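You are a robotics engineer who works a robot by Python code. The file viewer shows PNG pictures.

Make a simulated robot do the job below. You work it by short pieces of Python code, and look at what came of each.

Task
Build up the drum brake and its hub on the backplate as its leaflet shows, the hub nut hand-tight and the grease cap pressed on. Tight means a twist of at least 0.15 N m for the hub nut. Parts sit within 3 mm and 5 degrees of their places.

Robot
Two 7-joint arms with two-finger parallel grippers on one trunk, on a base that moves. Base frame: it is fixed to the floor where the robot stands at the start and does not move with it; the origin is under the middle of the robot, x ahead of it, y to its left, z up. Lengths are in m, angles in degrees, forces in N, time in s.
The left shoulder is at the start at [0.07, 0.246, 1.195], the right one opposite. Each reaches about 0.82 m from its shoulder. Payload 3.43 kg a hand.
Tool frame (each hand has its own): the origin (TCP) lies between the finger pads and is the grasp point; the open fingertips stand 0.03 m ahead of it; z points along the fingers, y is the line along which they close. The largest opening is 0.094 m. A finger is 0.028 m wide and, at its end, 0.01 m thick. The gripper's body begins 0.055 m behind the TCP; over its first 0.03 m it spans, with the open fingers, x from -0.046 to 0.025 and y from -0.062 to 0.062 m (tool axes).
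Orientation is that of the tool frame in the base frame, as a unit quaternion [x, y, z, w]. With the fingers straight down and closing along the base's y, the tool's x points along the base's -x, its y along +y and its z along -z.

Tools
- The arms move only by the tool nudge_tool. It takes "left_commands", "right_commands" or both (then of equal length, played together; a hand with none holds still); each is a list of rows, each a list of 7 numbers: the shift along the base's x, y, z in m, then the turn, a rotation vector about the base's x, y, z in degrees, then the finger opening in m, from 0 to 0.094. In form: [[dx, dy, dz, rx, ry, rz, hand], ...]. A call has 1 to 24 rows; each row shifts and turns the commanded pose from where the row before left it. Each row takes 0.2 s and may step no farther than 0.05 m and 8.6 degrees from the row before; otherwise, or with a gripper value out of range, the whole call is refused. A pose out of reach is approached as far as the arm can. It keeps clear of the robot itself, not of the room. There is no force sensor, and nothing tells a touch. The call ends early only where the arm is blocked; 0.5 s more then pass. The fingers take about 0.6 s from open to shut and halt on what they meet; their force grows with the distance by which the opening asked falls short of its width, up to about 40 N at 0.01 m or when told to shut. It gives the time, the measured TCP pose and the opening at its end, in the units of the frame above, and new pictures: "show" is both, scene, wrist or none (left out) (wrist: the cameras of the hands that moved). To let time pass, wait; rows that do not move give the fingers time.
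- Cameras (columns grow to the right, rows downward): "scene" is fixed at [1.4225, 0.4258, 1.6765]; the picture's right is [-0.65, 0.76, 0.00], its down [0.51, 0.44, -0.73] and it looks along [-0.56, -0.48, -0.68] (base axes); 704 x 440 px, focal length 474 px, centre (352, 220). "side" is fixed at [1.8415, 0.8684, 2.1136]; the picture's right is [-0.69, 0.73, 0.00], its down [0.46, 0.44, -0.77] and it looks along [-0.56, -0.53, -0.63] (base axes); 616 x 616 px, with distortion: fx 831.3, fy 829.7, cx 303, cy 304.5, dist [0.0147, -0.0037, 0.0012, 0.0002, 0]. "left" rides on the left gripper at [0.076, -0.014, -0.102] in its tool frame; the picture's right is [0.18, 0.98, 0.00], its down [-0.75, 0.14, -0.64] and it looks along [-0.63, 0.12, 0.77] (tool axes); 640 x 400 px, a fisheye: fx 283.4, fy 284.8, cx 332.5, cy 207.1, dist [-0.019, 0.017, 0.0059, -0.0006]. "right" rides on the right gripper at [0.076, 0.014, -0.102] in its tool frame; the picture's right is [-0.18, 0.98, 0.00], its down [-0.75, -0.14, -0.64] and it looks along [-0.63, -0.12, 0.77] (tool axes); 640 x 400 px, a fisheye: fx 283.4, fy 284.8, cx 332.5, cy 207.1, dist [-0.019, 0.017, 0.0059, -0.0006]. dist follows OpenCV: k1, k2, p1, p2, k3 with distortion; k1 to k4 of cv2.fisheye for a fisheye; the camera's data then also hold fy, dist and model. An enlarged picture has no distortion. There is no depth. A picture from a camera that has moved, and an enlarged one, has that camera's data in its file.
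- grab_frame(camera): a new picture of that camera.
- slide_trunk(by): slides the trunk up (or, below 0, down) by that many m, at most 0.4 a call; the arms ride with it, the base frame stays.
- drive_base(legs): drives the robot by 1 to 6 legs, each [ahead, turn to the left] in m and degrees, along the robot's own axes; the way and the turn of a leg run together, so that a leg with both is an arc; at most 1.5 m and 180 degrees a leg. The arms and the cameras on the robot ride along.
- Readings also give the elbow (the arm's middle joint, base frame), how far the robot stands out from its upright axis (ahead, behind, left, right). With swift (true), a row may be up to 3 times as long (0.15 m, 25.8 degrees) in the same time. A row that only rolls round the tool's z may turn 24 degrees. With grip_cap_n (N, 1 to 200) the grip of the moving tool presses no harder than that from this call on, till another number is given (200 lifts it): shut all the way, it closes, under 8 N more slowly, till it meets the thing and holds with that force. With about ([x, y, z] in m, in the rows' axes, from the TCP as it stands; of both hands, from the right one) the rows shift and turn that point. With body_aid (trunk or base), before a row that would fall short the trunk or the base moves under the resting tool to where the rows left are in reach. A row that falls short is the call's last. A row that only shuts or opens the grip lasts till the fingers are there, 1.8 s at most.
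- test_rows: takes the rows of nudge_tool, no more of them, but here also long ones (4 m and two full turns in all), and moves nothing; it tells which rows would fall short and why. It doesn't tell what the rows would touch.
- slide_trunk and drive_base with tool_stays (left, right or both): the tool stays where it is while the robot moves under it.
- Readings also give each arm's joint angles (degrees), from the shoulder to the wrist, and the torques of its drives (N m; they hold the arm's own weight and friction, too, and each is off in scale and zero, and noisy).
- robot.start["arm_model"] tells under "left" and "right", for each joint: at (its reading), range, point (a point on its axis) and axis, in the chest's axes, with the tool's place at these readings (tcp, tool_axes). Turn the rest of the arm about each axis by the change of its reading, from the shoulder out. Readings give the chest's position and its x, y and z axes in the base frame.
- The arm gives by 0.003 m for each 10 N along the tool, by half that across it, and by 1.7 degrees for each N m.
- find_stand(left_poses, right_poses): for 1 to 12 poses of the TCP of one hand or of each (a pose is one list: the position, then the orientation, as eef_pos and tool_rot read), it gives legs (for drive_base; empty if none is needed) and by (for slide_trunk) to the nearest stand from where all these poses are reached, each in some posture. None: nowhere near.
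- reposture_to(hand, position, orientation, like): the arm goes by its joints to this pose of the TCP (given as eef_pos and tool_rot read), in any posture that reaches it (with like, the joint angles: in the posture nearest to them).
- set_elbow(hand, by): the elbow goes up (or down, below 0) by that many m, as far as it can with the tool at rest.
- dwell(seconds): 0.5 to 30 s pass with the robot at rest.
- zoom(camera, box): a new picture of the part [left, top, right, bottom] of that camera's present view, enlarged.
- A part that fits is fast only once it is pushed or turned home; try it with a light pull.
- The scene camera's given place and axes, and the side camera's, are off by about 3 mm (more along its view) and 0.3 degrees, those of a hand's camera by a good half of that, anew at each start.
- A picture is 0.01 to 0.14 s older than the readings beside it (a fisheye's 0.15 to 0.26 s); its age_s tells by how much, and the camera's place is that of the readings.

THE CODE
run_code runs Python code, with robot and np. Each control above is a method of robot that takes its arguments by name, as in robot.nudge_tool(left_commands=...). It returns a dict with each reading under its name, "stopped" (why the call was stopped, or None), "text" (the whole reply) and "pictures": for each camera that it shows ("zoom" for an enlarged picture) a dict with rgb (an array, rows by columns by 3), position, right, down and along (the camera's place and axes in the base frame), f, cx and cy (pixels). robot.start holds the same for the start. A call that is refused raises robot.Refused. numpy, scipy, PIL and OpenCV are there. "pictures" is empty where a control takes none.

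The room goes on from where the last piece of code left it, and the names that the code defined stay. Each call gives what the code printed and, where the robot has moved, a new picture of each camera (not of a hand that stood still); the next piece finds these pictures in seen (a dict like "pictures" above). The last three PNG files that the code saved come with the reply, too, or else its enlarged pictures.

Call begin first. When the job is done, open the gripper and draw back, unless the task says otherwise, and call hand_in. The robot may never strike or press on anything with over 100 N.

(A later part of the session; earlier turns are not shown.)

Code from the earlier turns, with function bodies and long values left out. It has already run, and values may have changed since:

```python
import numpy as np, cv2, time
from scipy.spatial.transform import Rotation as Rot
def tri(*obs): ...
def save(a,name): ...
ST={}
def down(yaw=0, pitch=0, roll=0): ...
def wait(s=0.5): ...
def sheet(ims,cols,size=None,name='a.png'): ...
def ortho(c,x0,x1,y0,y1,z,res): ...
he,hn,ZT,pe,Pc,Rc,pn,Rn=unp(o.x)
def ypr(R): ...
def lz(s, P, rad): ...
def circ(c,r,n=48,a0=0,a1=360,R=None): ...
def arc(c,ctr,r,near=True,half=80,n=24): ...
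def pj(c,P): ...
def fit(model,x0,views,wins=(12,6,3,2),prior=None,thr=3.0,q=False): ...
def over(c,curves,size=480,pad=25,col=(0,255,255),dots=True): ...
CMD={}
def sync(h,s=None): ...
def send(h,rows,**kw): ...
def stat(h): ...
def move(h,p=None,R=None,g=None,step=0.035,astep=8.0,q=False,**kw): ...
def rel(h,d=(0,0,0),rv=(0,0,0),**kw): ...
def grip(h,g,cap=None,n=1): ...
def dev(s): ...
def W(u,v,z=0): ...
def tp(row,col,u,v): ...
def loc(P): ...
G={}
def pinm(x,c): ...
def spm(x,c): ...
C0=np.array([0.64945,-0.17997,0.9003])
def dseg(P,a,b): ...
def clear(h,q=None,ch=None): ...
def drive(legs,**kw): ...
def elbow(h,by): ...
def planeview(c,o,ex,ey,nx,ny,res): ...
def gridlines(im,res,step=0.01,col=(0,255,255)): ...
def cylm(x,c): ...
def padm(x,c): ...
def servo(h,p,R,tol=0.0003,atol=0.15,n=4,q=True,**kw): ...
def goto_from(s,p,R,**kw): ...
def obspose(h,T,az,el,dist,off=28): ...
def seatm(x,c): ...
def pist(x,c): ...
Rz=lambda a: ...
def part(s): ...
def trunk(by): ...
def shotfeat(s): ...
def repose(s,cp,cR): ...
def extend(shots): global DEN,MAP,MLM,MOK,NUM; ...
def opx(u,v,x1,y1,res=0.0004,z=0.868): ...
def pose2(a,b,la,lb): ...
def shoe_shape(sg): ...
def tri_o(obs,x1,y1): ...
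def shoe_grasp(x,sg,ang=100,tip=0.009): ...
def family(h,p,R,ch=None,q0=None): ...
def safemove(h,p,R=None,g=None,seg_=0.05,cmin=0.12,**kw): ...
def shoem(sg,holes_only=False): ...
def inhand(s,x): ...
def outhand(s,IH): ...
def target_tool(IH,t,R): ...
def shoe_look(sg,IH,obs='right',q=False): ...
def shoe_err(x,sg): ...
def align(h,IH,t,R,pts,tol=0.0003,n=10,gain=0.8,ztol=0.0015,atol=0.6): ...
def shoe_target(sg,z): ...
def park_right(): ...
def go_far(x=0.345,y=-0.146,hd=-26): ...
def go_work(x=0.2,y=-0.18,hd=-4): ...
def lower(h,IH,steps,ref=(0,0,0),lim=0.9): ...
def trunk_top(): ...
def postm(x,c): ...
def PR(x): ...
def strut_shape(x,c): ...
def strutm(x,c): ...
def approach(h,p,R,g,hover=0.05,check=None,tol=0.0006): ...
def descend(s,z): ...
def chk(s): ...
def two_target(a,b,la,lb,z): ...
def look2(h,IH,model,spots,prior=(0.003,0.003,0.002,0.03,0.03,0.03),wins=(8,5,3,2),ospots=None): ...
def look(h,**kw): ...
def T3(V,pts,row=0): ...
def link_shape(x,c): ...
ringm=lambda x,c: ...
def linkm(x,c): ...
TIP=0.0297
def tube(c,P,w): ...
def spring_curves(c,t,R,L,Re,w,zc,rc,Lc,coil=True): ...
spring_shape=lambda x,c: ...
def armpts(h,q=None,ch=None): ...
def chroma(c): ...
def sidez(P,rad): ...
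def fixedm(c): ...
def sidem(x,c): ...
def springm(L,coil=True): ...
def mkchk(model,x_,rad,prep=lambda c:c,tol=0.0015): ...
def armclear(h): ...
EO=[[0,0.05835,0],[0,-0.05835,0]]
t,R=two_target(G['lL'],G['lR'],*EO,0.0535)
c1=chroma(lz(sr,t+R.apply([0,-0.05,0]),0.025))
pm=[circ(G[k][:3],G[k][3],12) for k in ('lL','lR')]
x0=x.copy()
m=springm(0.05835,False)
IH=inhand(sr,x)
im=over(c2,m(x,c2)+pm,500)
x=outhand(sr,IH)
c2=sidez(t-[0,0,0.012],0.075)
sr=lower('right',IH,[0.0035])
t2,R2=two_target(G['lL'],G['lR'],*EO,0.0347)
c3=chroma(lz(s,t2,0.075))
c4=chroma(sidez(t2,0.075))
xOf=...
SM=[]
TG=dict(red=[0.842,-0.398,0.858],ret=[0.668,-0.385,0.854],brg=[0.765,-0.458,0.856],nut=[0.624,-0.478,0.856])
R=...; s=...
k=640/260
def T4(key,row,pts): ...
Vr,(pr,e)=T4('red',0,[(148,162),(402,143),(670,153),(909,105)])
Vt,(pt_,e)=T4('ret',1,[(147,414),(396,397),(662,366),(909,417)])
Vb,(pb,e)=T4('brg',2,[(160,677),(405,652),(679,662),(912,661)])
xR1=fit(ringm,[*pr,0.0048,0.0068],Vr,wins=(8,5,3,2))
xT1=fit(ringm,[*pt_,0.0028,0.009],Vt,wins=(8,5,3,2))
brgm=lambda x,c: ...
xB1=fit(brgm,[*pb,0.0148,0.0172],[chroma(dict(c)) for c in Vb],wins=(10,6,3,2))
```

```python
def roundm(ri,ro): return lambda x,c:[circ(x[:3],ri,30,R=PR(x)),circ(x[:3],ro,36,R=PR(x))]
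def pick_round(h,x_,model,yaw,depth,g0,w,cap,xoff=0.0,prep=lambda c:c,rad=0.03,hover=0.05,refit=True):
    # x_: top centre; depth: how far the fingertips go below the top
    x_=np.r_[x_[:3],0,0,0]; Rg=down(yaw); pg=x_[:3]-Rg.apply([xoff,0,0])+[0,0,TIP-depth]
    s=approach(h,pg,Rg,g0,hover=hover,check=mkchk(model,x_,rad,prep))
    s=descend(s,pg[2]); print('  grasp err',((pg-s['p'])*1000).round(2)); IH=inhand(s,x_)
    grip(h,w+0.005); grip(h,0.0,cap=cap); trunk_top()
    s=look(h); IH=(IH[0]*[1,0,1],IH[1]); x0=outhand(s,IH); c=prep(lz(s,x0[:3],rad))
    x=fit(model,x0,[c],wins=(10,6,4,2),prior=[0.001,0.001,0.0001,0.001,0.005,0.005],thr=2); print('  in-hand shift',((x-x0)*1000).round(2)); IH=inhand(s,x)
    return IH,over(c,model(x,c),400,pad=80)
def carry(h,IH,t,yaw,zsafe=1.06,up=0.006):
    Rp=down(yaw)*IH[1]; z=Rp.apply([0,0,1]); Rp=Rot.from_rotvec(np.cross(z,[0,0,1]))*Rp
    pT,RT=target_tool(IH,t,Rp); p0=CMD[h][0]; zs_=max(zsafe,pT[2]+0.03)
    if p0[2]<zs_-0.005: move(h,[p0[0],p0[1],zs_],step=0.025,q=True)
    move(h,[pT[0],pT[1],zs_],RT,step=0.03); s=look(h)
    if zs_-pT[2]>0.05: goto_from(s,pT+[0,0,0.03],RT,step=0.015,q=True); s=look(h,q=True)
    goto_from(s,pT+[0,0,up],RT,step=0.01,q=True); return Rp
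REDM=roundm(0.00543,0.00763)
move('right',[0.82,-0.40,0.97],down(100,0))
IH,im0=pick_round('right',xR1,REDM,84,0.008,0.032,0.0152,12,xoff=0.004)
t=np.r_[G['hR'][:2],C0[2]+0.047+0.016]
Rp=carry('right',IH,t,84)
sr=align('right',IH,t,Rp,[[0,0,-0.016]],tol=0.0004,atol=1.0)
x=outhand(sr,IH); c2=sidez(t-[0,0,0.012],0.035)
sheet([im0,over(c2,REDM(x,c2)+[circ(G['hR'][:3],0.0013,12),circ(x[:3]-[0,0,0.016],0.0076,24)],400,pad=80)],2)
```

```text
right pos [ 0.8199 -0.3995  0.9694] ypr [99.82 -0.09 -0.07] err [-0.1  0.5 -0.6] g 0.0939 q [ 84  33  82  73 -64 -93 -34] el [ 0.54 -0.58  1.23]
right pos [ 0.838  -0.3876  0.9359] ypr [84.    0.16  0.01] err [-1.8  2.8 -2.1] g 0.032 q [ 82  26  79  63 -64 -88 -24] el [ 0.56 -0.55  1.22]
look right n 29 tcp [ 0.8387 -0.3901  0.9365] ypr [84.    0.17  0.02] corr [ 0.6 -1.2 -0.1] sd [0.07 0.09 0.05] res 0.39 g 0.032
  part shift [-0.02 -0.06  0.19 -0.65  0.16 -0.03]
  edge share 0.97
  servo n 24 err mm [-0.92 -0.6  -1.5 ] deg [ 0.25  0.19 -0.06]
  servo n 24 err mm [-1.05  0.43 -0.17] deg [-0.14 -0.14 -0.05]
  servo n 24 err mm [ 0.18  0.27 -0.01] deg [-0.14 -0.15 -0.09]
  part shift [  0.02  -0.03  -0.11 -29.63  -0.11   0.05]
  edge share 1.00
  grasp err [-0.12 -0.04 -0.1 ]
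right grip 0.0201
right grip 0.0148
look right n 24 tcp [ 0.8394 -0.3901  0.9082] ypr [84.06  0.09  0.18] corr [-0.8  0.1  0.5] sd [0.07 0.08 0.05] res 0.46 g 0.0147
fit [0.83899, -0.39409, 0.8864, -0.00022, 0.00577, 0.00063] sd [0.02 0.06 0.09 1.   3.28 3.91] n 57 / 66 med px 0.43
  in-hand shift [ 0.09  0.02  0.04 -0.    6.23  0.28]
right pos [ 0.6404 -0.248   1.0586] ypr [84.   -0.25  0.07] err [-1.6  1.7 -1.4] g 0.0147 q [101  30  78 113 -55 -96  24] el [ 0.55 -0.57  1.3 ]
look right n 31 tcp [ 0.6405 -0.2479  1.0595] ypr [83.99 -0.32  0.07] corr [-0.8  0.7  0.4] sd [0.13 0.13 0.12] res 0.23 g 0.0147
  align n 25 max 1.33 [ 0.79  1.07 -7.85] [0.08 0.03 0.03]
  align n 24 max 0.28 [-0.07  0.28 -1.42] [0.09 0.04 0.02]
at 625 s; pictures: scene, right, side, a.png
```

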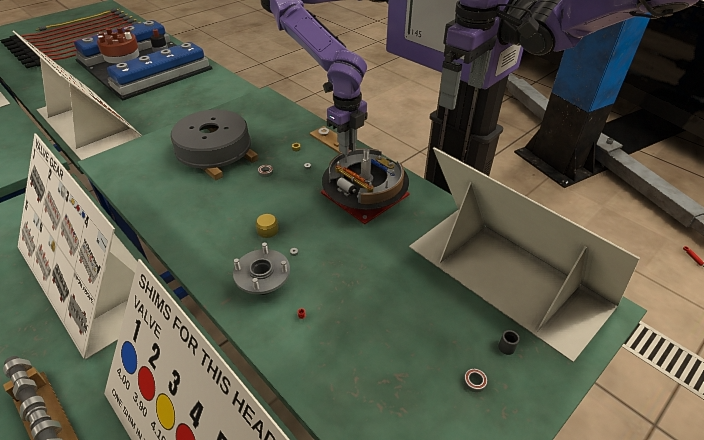

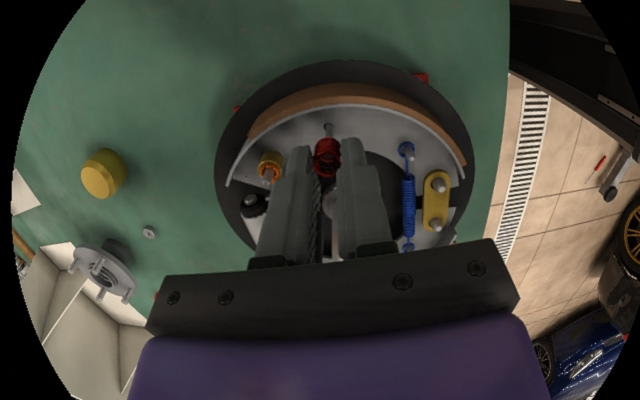

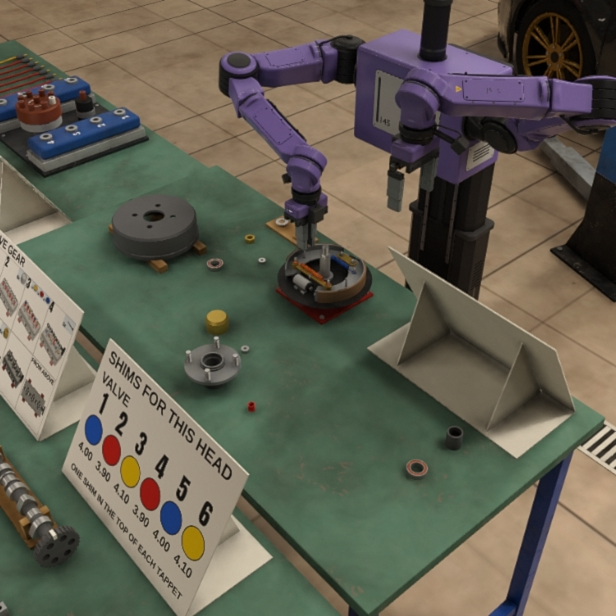

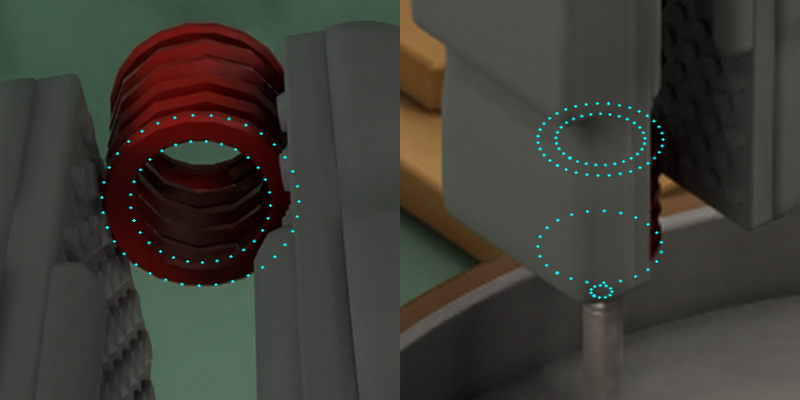

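```python
def setdown(h,IH,ztop,first=(0.006,0.008)):
    s=look(h,q=True); z=outhand(s,IH)[2]-C0[2]; rem=z-ztop-0.003-sum(first); n=max(1,int(np.ceil(rem/0.01)))
    s=lower(h,IH,list(first)+[rem/n]*n)
    if s['contact']: return s
    z=outhand(s,IH)[2]-C0[2]; s=lower(h,IH,[z-ztop+0.0002]); s['contact']=False; return s
def leave(h,g,up=0.06):
    grip(h,g); wait(0.5); trunk_top(); rel(h,[0,0,up],step=0.015,q=True); grip(h,0.094,cap=200)
def check_round(h,model,P,prep=lambda c:c,rad=0.03):
    s=look(h); V=[prep(lz(s,P,rad)),prep(sidez(P,rad+0.01))]
    x=fit(model,np.r_[P,0,0,0],V,wins=(10,6,4,2),prior=[0.002,0.002,0.003,0.001,0.05,0.05],thr=2); print('  off',((x[:3]-P)*1000).round(2),'tilt',np.degrees(x[4:]).round(1))
    return x,[over(c,model(x,c),400,pad=90) for c in V]
sr=setdown('right',IH,0.034)
assert not sr['contact']
leave('right',0.021)
x,ims=check_round('right',REDM,np.r_[G['hR'][:2],C0[2]+0.034]); sheet(ims,2)
```

```text
down 6.0 moved [ 0.44 -0.31 -6.31] lag -0.31 z 0.0581 n 22
  down 14.0 moved [  0.52  -0.26 -14.27] lag -0.27 z 0.0502 n 21
  down 20.7 moved [  0.35  -0.65 -21.16] lag -0.47 z 0.0433 n 21
  down 27.4 moved [  0.33  -0.56 -27.91] lag -0.54 z 0.0365 n 21
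  down 2.7 moved [ 0.19  0.05 -2.92] lag -0.18 z 0.0336 n 20
right grip 0.0207
right grip 0.0938
look right n 27 tcp [ 0.6402 -0.2506  1.0462] ypr [83.95 -0.33  0.04] corr [0.5 0.3 0.7] sd [0.14 0.14 0.14] res 0.23 g 0.0938
fit [0.64195, -0.25473, 0.9339, -0.0, 0.00171, 0.0126] sd [0.01 0.01 0.02 1.   3.96 4.35] n 127 / 132 med px 0.51
  off [ 0.37 -0.89 -0.4 ] tilt [0.1 0.7]
at 639 s; pictures: scene, right, side, a.png
```

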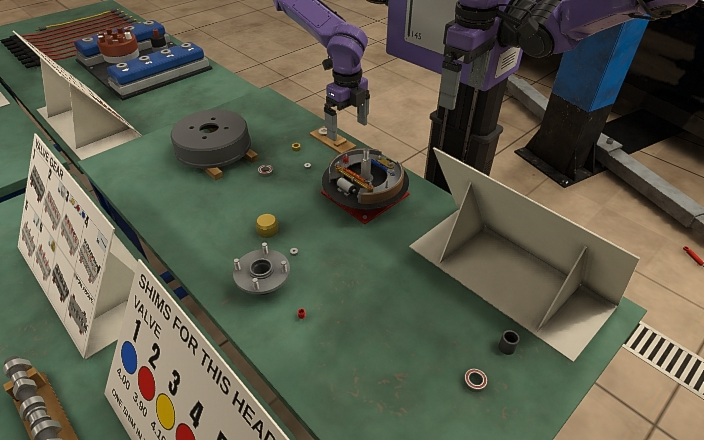

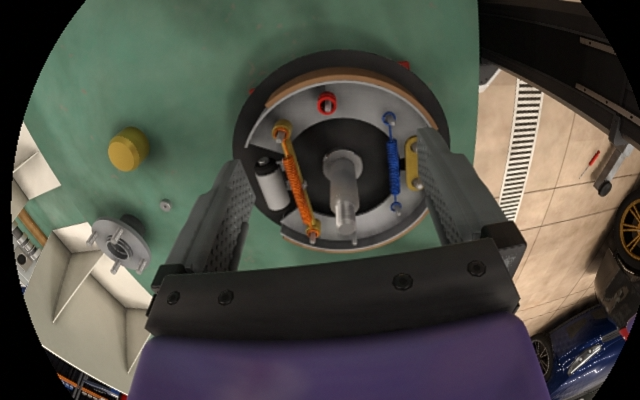

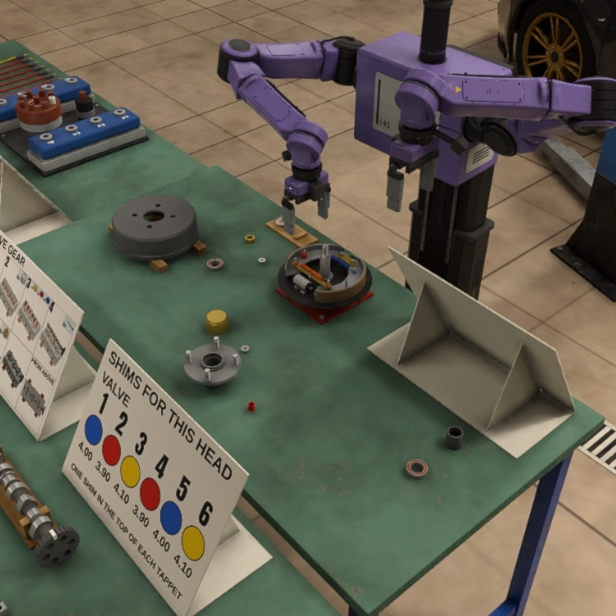

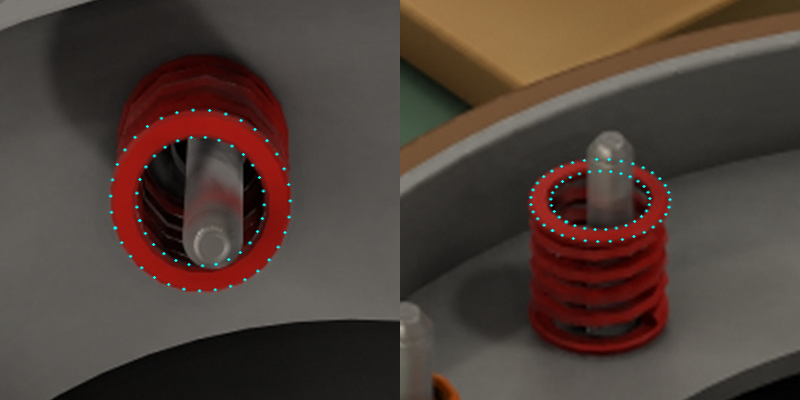

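```python
def go_turned():
    move('right',[0.62,-0.32,1.10],q=True); move('right',[0.66,-0.46,1.16],down(70,0),q=True)
    x0,y0,h0=ST['robot x, y, heading']; drive([[0.345-x0,0],[0,44-h0]])
def go_back(x=0.235):
    move('right',[0.86,-0.10,1.15],down(118,0),q=True)
    x0,y0,h0=ST['robot x, y, heading']; drive([[0,-3-h0],[x-x0,0]])
go_turned()
SH=[]; TG2=dict(red=([1.04,-0.044,0.858],0.03),ret=([0.927,-0.172,0.854],0.03),hub=([1.03,-0.172,0.89],0.085),cap=([0.91,-0.295,0.865],0.04))
for p,R in [([0.95,-0.14,1.05],down(60,8)),([1.03,-0.10,1.05],down(100,0)),([1.0,-0.10,1.03],down(170,5)),([0.98,-0.20,1.05],down(130,5)),([0.96,-0.24,1.03],down(50,15))]:
    move('right',p,R); s=look('right'); s['f']={k:lz(s,np.array(P),r) for k,(P,r) in TG2.items()}; SH.append(s)
sheet([s['f'][k] for k in TG2 for s in SH],5,(260,260))
```

```text
drive None [0.346, -0.1881, 44.2] chest [0.3474, -0.1894, 1.2596]
right pos [ 0.9486 -0.1413  1.0507] ypr [59.76  7.81  0.01] err [-1.4 -1.3  0.7] g 0.0938 q [110  82  65 112 -64 -92  42] el [ 0.81 -0.47  1.27]
look right n 44 tcp [ 0.9499 -0.1422  1.0509] ypr [59.88  7.82 -0.06] corr [ 1.  -0.3  0.2] sd [0.13 0.14 0.08] res 0.34 g 0.0938
right pos [ 1.0275 -0.0961  1.0494] ypr [100.23   0.18   0.15] err [-2.5  3.9 -0.6] g 0.0938 q [ 99  62  73  82 -54 -99  -7] el [ 0.85 -0.38  1.28]
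look right n 42 tcp [ 1.0293 -0.0962  1.0489] ypr [100.09   0.24   0.13] corr [0.6 0.  0.1] sd [0.17 0.15 0.1 ] res 0.35 g 0.0938
right pos [ 1.0013 -0.1009  1.0307] ypr [170.24   4.84  -0.05] err [ 1.3 -0.9  0.7] g 0.0938 q [  96   64   77   86  -51 -100  -75] el [ 0.85 -0.39  1.27]
look right n 70 tcp [ 1.0027 -0.1005  1.0319] ypr [170.09   4.87  -0.12] corr [0.1 1.  1.1] sd [0.11 0.08 0.06] res 0.41 g 0.0938
right pos [ 0.9778 -0.1978  1.0518] ypr [130.04   4.98   0.17] err [-2.2  2.2  1.8] g 0.0938 q [ 104   86   72  104  -53 -102  -37] el [ 0.81 -0.49  1.26]
look right n 48 tcp [ 0.9794 -0.1994  1.0521] ypr [130.     4.88   0.09] corr [-0.6 -0.7 -0.7] sd [0.12 0.12 0.1 ] res 0.27 g 0.0938
right pos [ 0.9581 -0.2386  1.0269] ypr [49.98 15.06 -0.05] err [-1.9  1.4 -3.1] g 0.0938 q [ 98 104  74 120 -75 -82  35] el [ 0.74 -0.55  1.25]
look right n 32 tcp [ 0.959  -0.2399  1.0277] ypr [49.99 15.06 -0.05] corr [-0.  -0.9  0.3] sd [0.17 0.14 0.1 ] res 0.40 g 0.0938
at 658 s; pictures: scene, right, left, side, a.png
```

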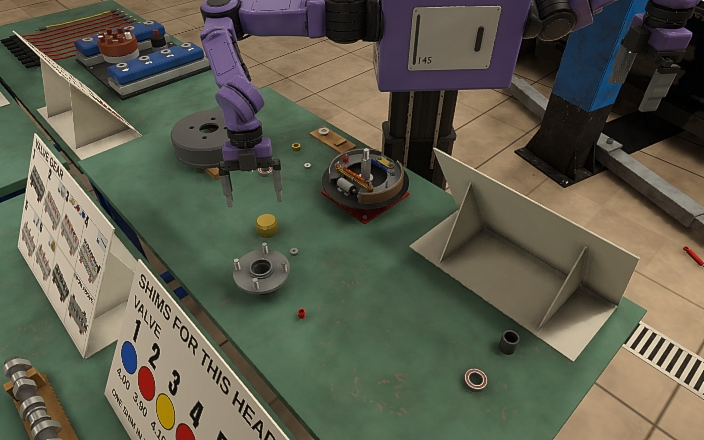

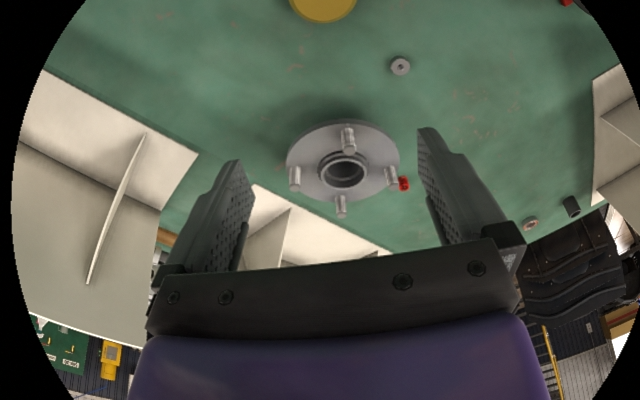

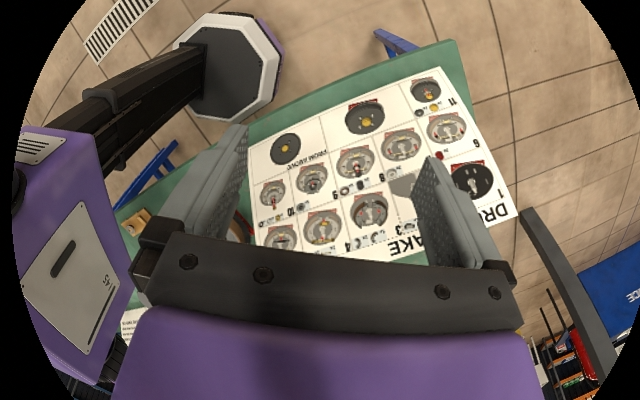

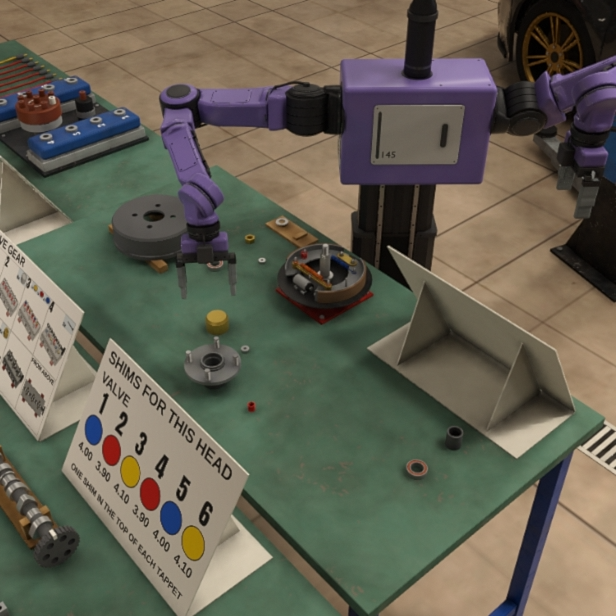

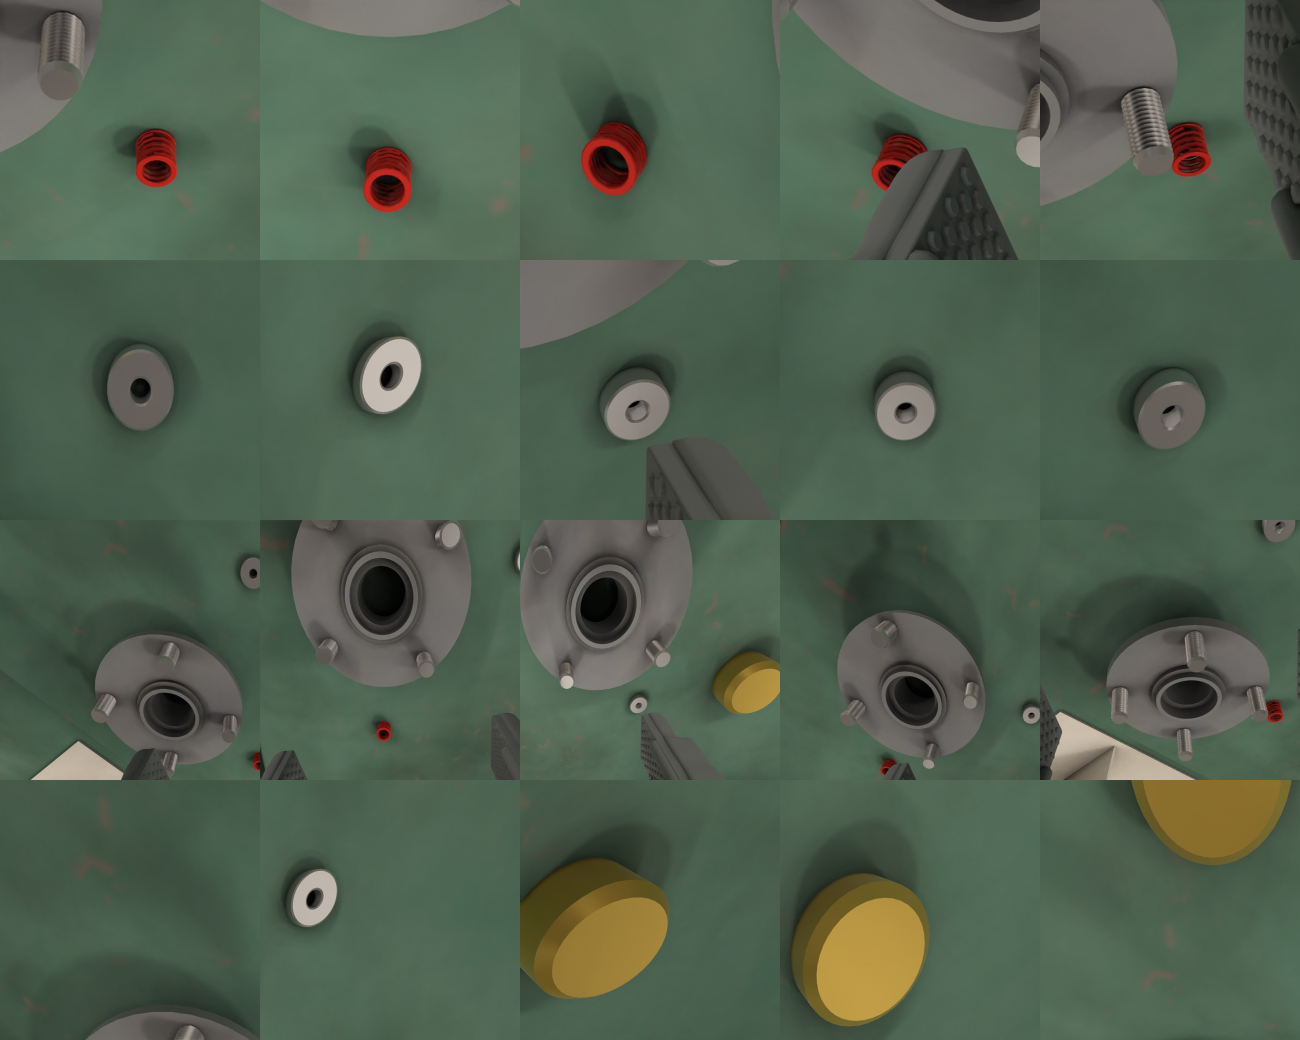

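```python
def T5(key,row,pts):
    V=[s['f'][key] for s in SH]; return V,tri(*[(c,((p[0]-260*i)*k,(p[1]-260*row)*k)) for i,(c,p) in enumerate(zip(V,pts)) if p])
Vr,(pr,e)=T5('red',0,[(156,171),(388,190),(609,166),None,None]); print(pr,e)
Vt,(pt_,e)=T5('ret',1,[(140,389),(391,375),(637,411),(905,413),(1172,416)]); print(pt_,e)
Vh,(ph,e)=T5('hub',2,[(168,710),(381,596),(606,601),(913,698),(1187,697)]); print(ph,e)
xR2=fit(ringm,[*pr,0.00543,0.00763],Vr[:3],wins=(8,5,3,2)); xT2=fit(ringm,[*pt_,0.003,0.0095],Vt,wins=(8,5,3,2))
print('studs',T5('hub',2,[(168,661),(448,535),(652,524),(971,700),(1197,664)])[1],T5('hub',2,[(229,731),(426,670),(567,682),(928,763),(1260,716)])[1])
print('cap',T5('cap',3,[None,None,(610,947),(871,959),None])[1])
sheet([ortho(Vh[i],0.97,1.13,-0.23,-0.07,ph[2],0.0004) for i in (1,3,4)],3)
```

```text
[ 1.0411 -0.0295  0.8664] [0.0001 0.0002 0.0002]
[ 0.9262 -0.1693  0.8593] [0.0003 0.0002 0.0001 0.0003 0.0002]
[ 1.0381 -0.1519  0.9062] [0.0019 0.001  0.0027 0.0009 0.0018]
fit [1.04114, -0.02942, 0.8666, 0.00543, 0.00766] sd [0.01 0.02 0.03 0.01 0.01] n 198 / 198 med px 0.43
fit [0.92631, -0.16922, 0.85923, 0.00296, 0.00951] sd [0.01 0.01 0.02 0.01 0.01] n 314 / 330 med px 0.35
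studs (array([ 1.0139, -0.1785,  0.9104]), array([0.0113, 0.0181, 0.0546, 0.0192, 0.0113])) (array([ 1.0058, -0.1107,  0.926 ]), array([0.0035, 0.001 , 0.0005, 0.0015, 0.0013]))
cap (array([ 0.9146, -0.2764,  0.8841]), array([0.0002, 0.0002]))
at 658 s; pictures: a.png
```

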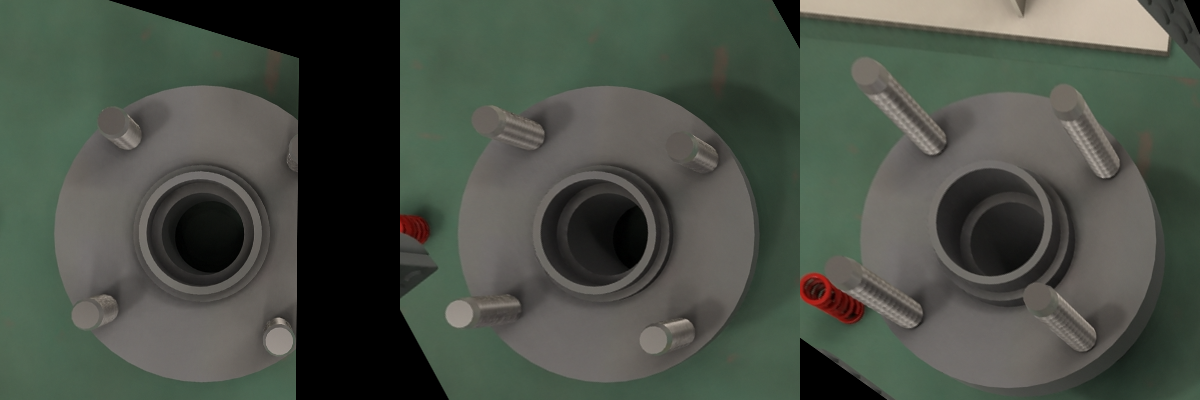

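```python
def opx2(i,u,v): return pj(Vh[i],np.array([[1.13-v*0.0004,-0.07-u*0.0004,ph[2]]]))[0]
pc,e=tri((Vh[1],opx2(1,200,232)),(Vh[3],opx2(3,195,231)),(Vh[4],opx2(4,191,223))); print(pc,e)
pf,e=tri((Vh[1],opx2(1,204,233)),(Vh[3],opx2(3,206,234)),(Vh[4],opx2(4,208,240))); print(pf,e)
ps,e=tri((Vh[1],opx2(1,87,316)),(Vh[3],opx2(3,59,314)),(Vh[4],opx2(4,41,271))); print(ps,e)
def hub_shape(x,c):
    a=lambda z:[x[0],x[1],z]
    return [circ(a(x[2]),x[3],30),circ(a(x[2]),x[4],36),circ(a(x[5]),x[6],60),arc(c,a(x[7]),x[8],True,70),arc(c,a(x[9]),x[10],False,60)]+[circ([x[0]+x[11]*np.cos(x[12]+i*np.pi/2),x[1]+x[11]*np.sin(x[12]+i*np.pi/2),x[13]],x[14],12) for i in range(4)]
xH=fit(hub_shape,[*pc[:2],pc[2],0.0215,0.0245,pf[2],0.060,pf[2]+0.004,0.027,pc[2]-0.013,0.017,np.linalg.norm((ps-pc)[:2]),np.arctan2(*(ps-pc)[1::-1]),ps[2],0.0055],Vh,wins=(8,5,3,2),thr=1.5)
ims=[over(c,hub_shape(xH,c),480) for c in (Vh[1],Vh[3],Vh[4])]
move('right',[1.0,-0.10,1.03],down(84,0))
IH,im0=pick_round('right',xR2,REDM,84,0.008,0.032,0.0152,12,xoff=-0.004,hover=0.07)
sheet(ims,3); save(im0,'b.png')
```

```text
[ 1.0371 -0.1504  0.9109] [0.0001 0.0002 0.0002]
[ 1.0366 -0.151   0.9031] [0.0004 0.0001 0.0003]
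[ 1.0059 -0.1111  0.9288] [0.0002 0.0004 0.0002]
fit [1.03677, -0.15053, 0.91185, 0.02097, 0.02406, 0.90285, 0.06012, 0.90676, 0.02725, 0.90108, 0.0168, 0.05016, 2.22232, 0.92894, 0.00496] sd [0.01 0.01 0.03 0.01 0.01 0.03 0.01 0.05 0.02 0.06 0.03 0.02 0.31 0.03 0.01] n 1010 / 1110 med px 0.11
right pos [ 0.997  -0.1031  1.03  ] ypr [84.16  0.08  0.09] err [-3.  -3.1 -0. ] g 0.0938 q [ 99  66  73  91 -57 -98  14] el [ 0.85 -0.4   1.27]
right pos [ 1.039  -0.0316  0.9587] ypr [84.  -0.1  0.4] err [-1.7  1.8  0.4] g 0.0321 q [ 88  46  74  64 -57 -88   3] el [ 0.86 -0.3   1.24]
look right n 28 tcp [ 1.041  -0.0332  0.9595] ypr [83.94 -0.02  0.12] corr [ 0.7 -0.3  0.2] sd [0.15 0.14 0.08] res 0.33 g 0.0321
  part shift [0.16 0.03 0.06 0.63 0.09 0.01]
  edge share 0.98
  servo n 23 err mm [-0.07  0.21  0.42] deg [ 0.   -0.15  0.06]
  part shift [ 0.13  0.   -0.06 38.64 -0.11  0.12]
  edge share 1.00
  grasp err [-0.23  0.22 -0.51]
right grip 0.0199
right grip 0.0147
look right n 27 tcp [ 1.0403 -0.0333  0.9148] ypr [83.97  0.33 -0.14] corr [ 0.2 -0.4  0.1] sd [0.11 0.11 0.08] res 0.38 g 0.0146
fit [1.04077, -0.02935, 0.89267, 0.00011, 0.00696, -0.00697] sd [0.03 0.06 0.1  1.   3.61 4.16] n 42 / 66 med px 0.47
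  in-hand shift [-0.07 -0.3   0.01  0.    1.75 -1.27]
at 670 s; pictures: scene, right, left, side, a.png, b.png
```

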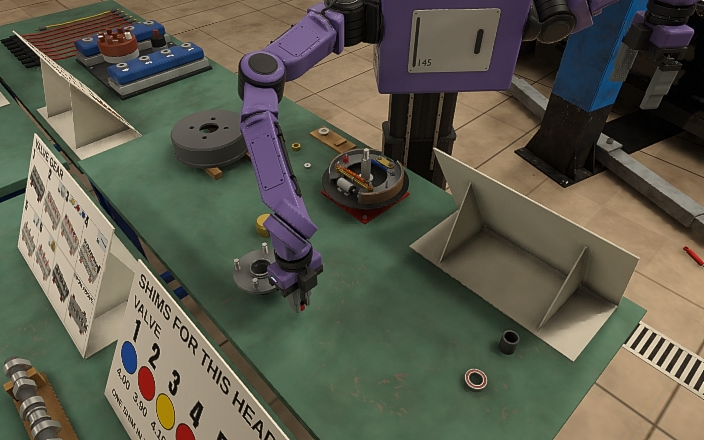

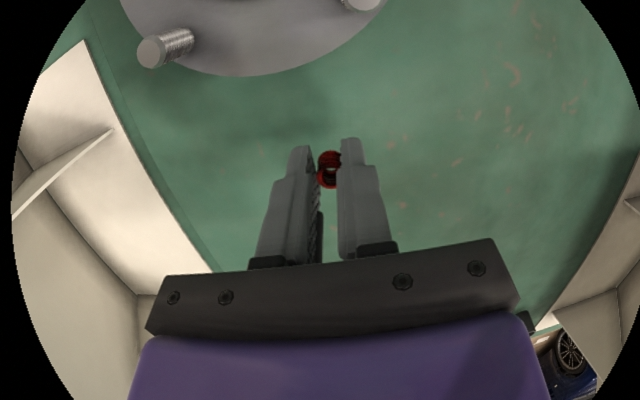

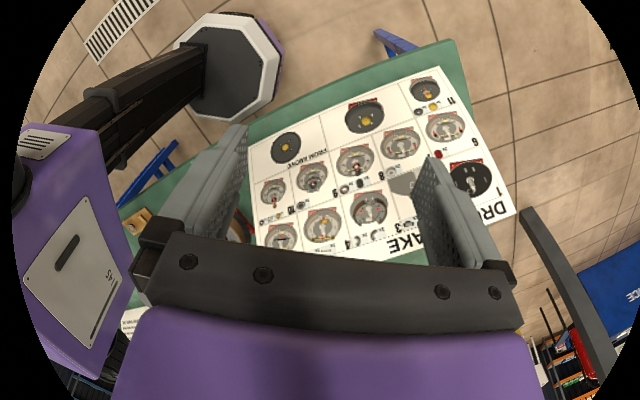

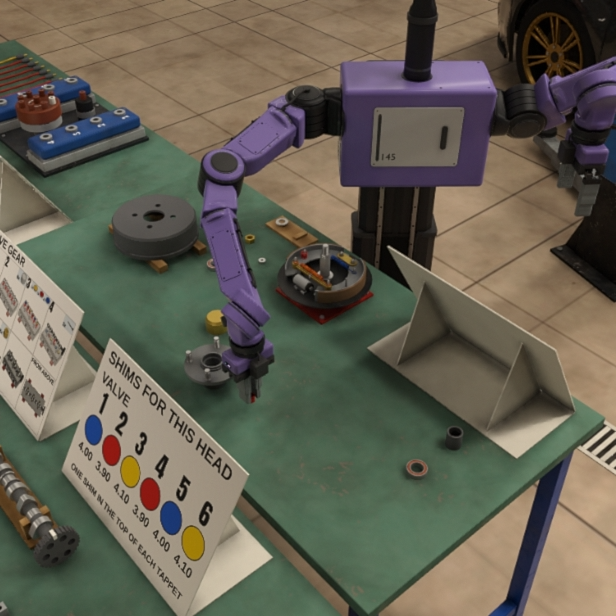

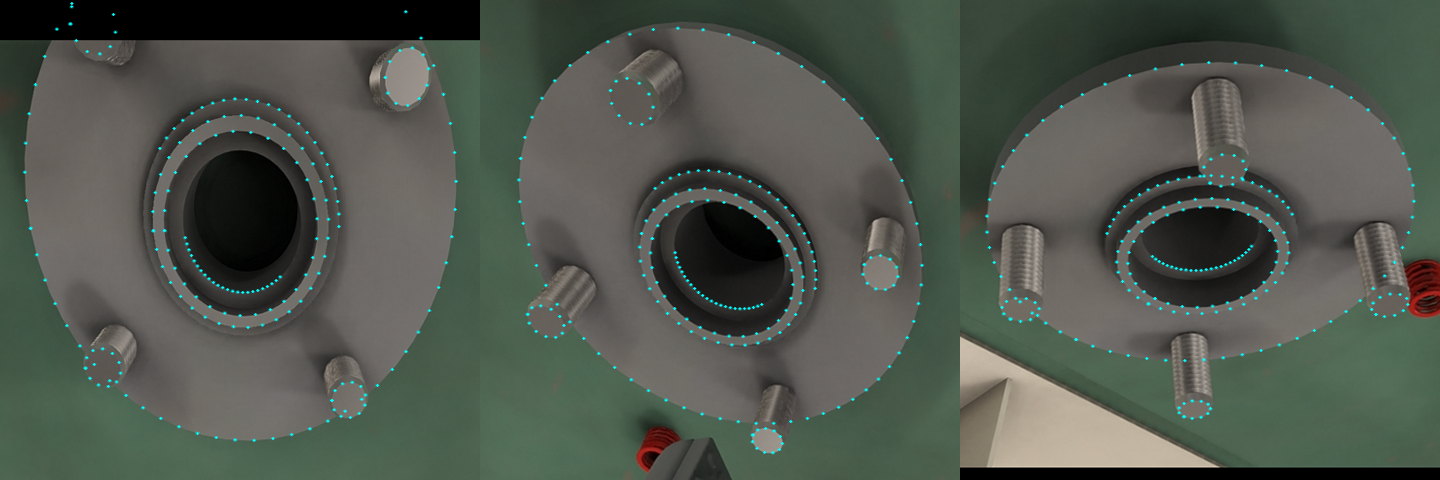

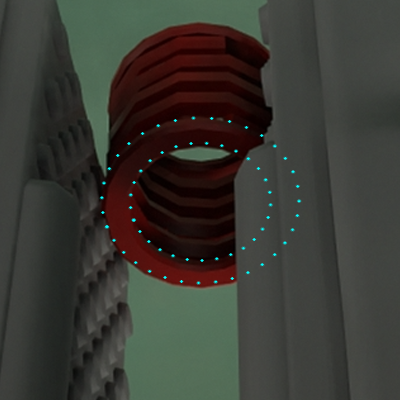

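```python
move('right',[1.03,-0.04,1.03],step=0.025,q=True); go_back()
t=np.r_[G['hL'][:2],C0[2]+0.047+0.016]
move('right',[0.66,-0.30,1.10],down(84),q=True)
Rp=carry('right',IH,t,84); print(armclear('right'))
trunk(-0.002)
sr=align('right',IH,t,Rp,[[0,0,-0.016]],tol=0.0004,atol=1.0)
sr=setdown('right',IH,0.034)
assert not sr['contact']
leave('right',0.021)
x,ims=check_round('right',REDM,np.r_[G['hL'][:2],C0[2]+0.034]); sheet(ims,2)
```

```text
drive None [0.235, -0.1802, -3.3] chest [0.2376, -0.1822, 1.2625]
right pos [ 0.658  -0.1063  1.0636] ypr [84.09 -0.09  0.24] err [1.  3.6 3.6] g 0.0146 q [101   2  79  88 -49 -95  26] el [ 0.58 -0.43  1.31]
look right n 32 tcp [ 0.6578 -0.1075  1.0648] ypr [84.08 -0.21  0.21] corr [-0.1 -0.5  0.1] sd [0.15 0.21 0.12] res 0.24 g 0.0146
[0.474 0.141 0.124]
  align n 31 max 1.01 [ 0.75 -0.67 -5.05] [-0.2   0.27 -0.08]
  align n 31 max 0.33 [-0.02 -0.33 -3.52] [-0.23  0.31 -0.07]
  align n 30 max 0.53 [ 0.51  0.14 -0.48] [-0.21  0.31 -0.08]
  align n 28 max 0.61 [ 0.58  0.21 -0.5 ] [-0.2   0.3  -0.09]
  align n 29 max 0.53 [ 0.49  0.21 -0.61] [-0.19  0.27 -0.09]
  align n 29 max 0.46 [ 0.45  0.08 -0.48] [-0.19  0.29 -0.07]
  align n 29 max 0.85 [-0.58 -0.61 -0.88] [-0.2   0.29 -0.08]
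  align n 31 max 0.33 [-0.06 -0.32 -0.94] [-0.22  0.29 -0.1 ]
  down 6.0 moved [-0.26 -0.18 -6.25] lag -0.25 z 0.0577 n 28
  down 14.0 moved [  0.02   0.16 -14.45] lag -0.45 z 0.0495 n 27
  down 20.5 moved [ -0.49  -0.17 -20.69] lag -0.21 z 0.0432 n 26
  down 26.9 moved [ -0.33   0.09 -27.  ] lag -0.05 z 0.0369 n 25
  down 3.1 moved [-0.31 -0.37 -3.18] lag -0.07 z 0.0336 n 24
right grip 0.0206
right grip 0.0936
look right n 25 tcp [ 0.6562 -0.1094  1.044 ] ypr [84.08  0.09 -0.05] corr [ 0.1 -0.3  0.4] sd [0.18 0.23 0.16] res 0.27 g 0.0936
fit [0.65697, -0.10571, 0.93402, -0.0, 0.02194, 0.02571] sd [0.01 0.01 0.02 1.   4.17 4.15] n 122 / 132 med px 0.36
  off [-0.27  0.39 -0.28] tilt [1.3 1.5]
at 708 s; pictures: scene, right, left, side, a.png
```

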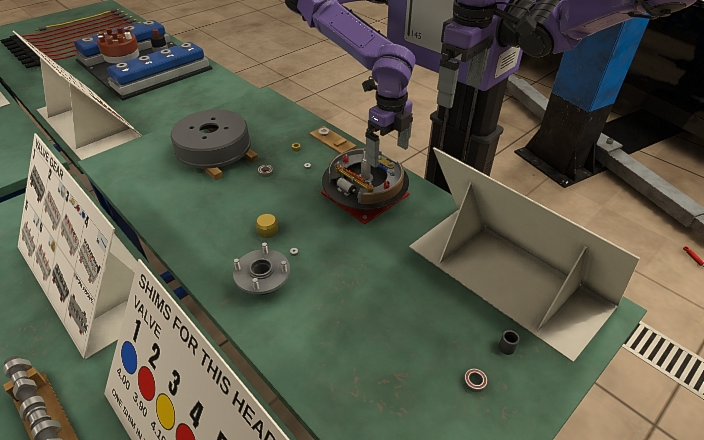

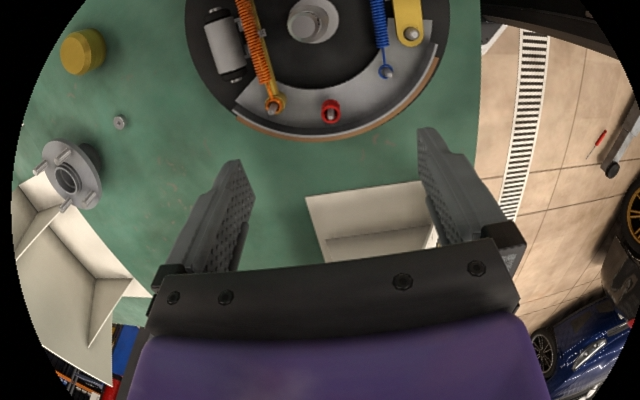

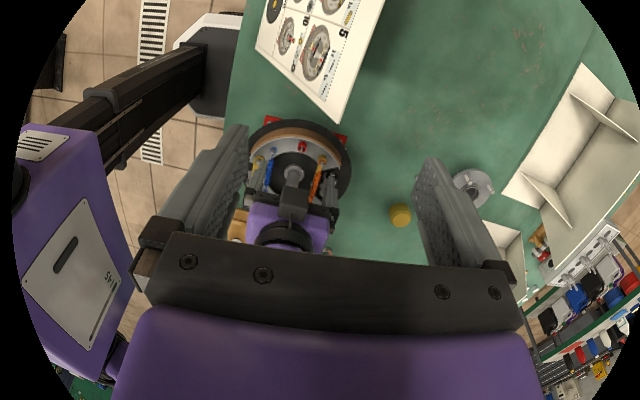

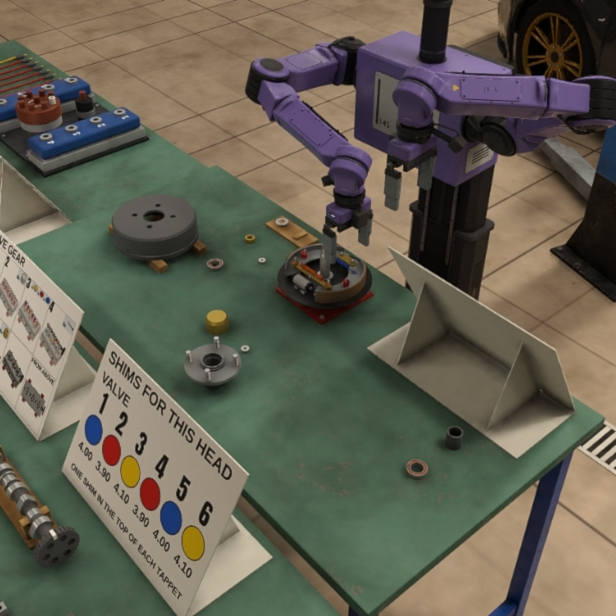

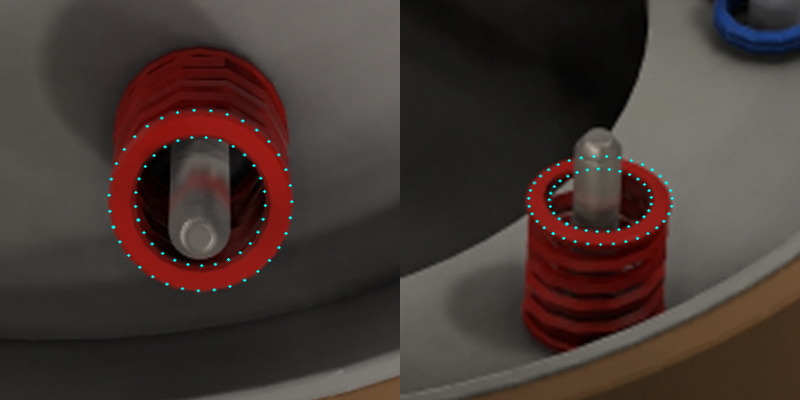

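```python
RETM=roundm(0.00297,0.0095)
move('right',[0.655,-0.16,1.07],q=True); move('right',[0.665,-0.36,1.04],q=True)
IH,im0=pick_round('right',xT1,RETM,84,0.0076,0.034,0.019,20,xoff=0.002)
t=np.r_[G['hR'][:2],C0[2]+0.0465+0.0088]
Rp=carry('right',IH,t,84,zsafe=1.02)
trunk(-0.002)
sr=align('right',IH,t,Rp,[[0,0,-0.009]],tol=0.0003,atol=1.0)
x=outhand(sr,IH); c1=lz(sr,t-[0,0,0.006],0.022)
sheet([im0,over(c1,RETM(x,c1)+[circ(G['hR'][:3],0.0013,12),circ(np.r_[G['hR'][:2],0.934],0.0025,16)],400,pad=80)],2)
```

```text
right pos [ 0.6637 -0.3794  0.9312] ypr [84.    0.07  0.25] err [-1.2  0.2  0. ] g 0.0338 q [ 88  48  70 112 -76 -84   2] el [ 0.49 -0.65  1.24]
look right n 28 tcp [ 0.6643 -0.3801  0.9309] ypr [84.02  0.04  0.21] corr [-0.1 -0.9 -0.2] sd [0.06 0.11 0.06] res 0.44 g 0.0338
  part shift [-0.13 -0.04  0.07 -1.27 -0.    0.  ]
  edge share 1.00
  servo n 23 err mm [-1.48  0.35 -1.  ] deg [-0.01 -0.22 -0.01]
  servo n 23 err mm [0.16 0.14 0.02] deg [ 0.05  0.47 -0.01]
  part shift [-0.14 -0.05  0.17 -2.61  0.01  0.04]
  edge share 0.97
  grasp err [-0.17  0.93 -0.2 ]
right grip 0.0237
right grip 0.0178
look right n 22 tcp [ 0.6645 -0.3803  0.9025] ypr [84.01  0.03 -0.45] corr [-1.4 -0.1 -0.3] sd [0.05 0.1  0.06] res 0.39 g 0.0178
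fit [0.66458, -0.38158, 0.88022, -0.00044, 0.00113, 0.00017] sd [0.02 0.06 0.09 1.   3.   3.52] n 56 / 66 med px 0.22
  in-hand shift [ 0.05 -0.13 -0.01  0.    1.2  -0.33]
right pos [ 0.6433 -0.25    1.0204] ypr [84.    0.02 -0.32] err [1.8 2.6 0.4] g 0.0178 q [ 98  29  75 113 -62 -91  22] el [ 0.55 -0.57  1.29]
look right n 28 tcp [ 0.6424 -0.2509  1.0211] ypr [84.03  0.07 -0.46] corr [-0.3  0.5  0.6] sd [0.12 0.12 0.13] res 0.29 g 0.0178
  align n 22 max 1.36 [ 1.26  0.53 -2.55] [-0.08 -0.   -0.04]
  align n 22 max 1.16 [ 1.07  0.43 -0.31] [-0.08 -0.01 -0.03]
  align n 22 max 0.63 [-0.4   0.49 -0.14] [-0.08  0.   -0.04]
  align n 22 max 0.64 [-0.43  0.47 -0.13] [-0.08  0.02 -0.04]
  align n 22 max 0.29 [ 0.06 -0.28 -1.08] [-0.12 -0.   -0.04]
at 731 s; pictures: scene, right, side, a.png
```

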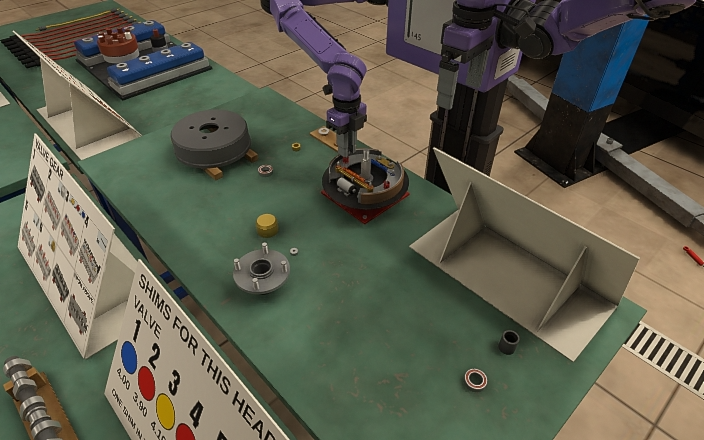

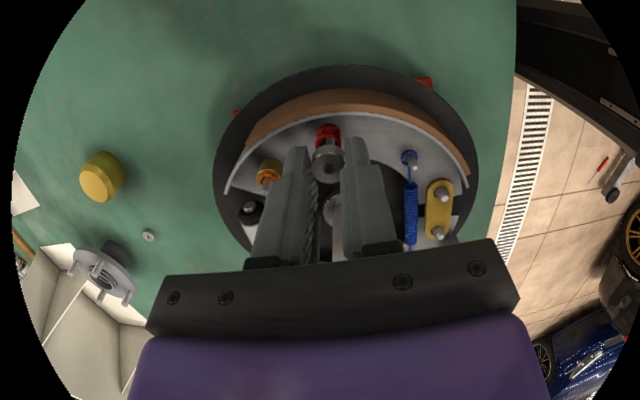

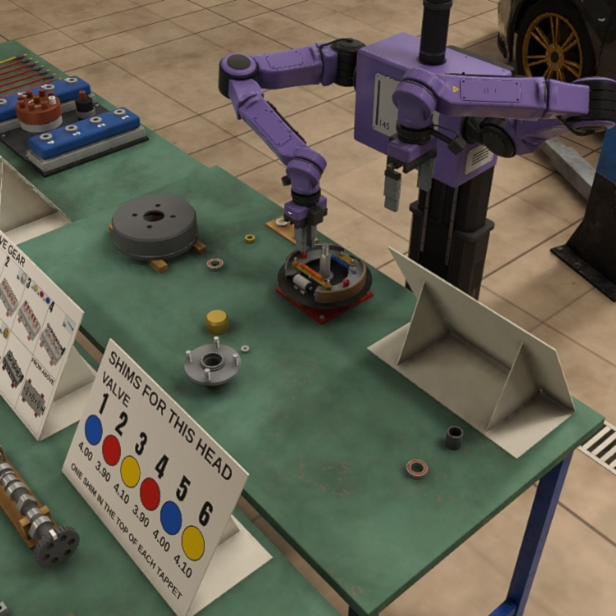

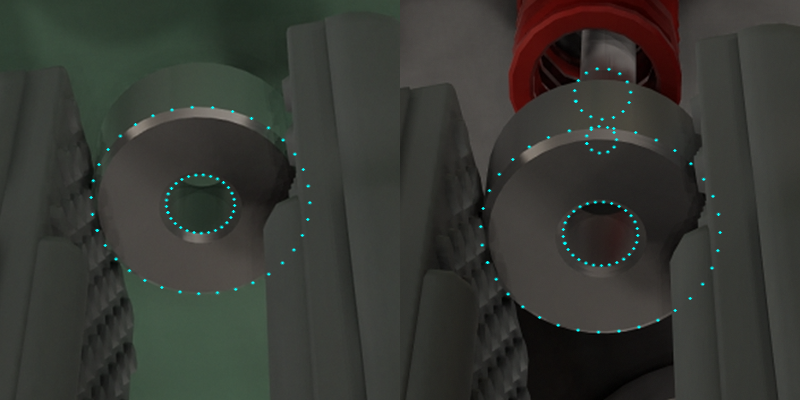

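```python
sr=lower('right',IH,[0.005,0.003,0.003,0.002,0.002],lim=0.7)
x0=outhand(sr,IH); c1=lz(sr,x0[:3],0.022); x=fit(RETM,x0,[c1],wins=(10,6,4,2),prior=[0.001,0.001,0.001,0.001,0.02,0.02],thr=2); print((x-x0)*1000,loc(x[:3]))
c2=sidez(x0[:3],0.03); sheet([c1,c2],2,(450,450))
```

```text
down 5.0 moved [ 0.24  0.04 -4.93] lag 0.07 z 0.0514 n 22
  down 8.0 moved [ 0.21  0.1  -8.28] lag -0.28 z 0.0480 n 21
  down 11.0 moved [  0.19  -0.05 -10.97] lag 0.03 z 0.0453 n 21
  down 13.0 moved [  0.08   0.07 -13.17] lag -0.17 z 0.0431 n 21
  down 15.0 moved [ -0.37  -0.38 -13.56] lag 1.44 z 0.0428 n 21
  contact
fit [0.64102, -0.25399, 0.9433, 7e-05, 0.00395, -0.00012] sd [0.05 0.15 0.26 1.   4.42 4.19] n 50 / 66 med px 0.19
[-0.0873 -0.0596  0.2525 -0.0003  3.0107  0.0758] [-0.0006 -0.0745  0.043 ]
at 738 s; pictures: scene, right, left, side, a.png
```

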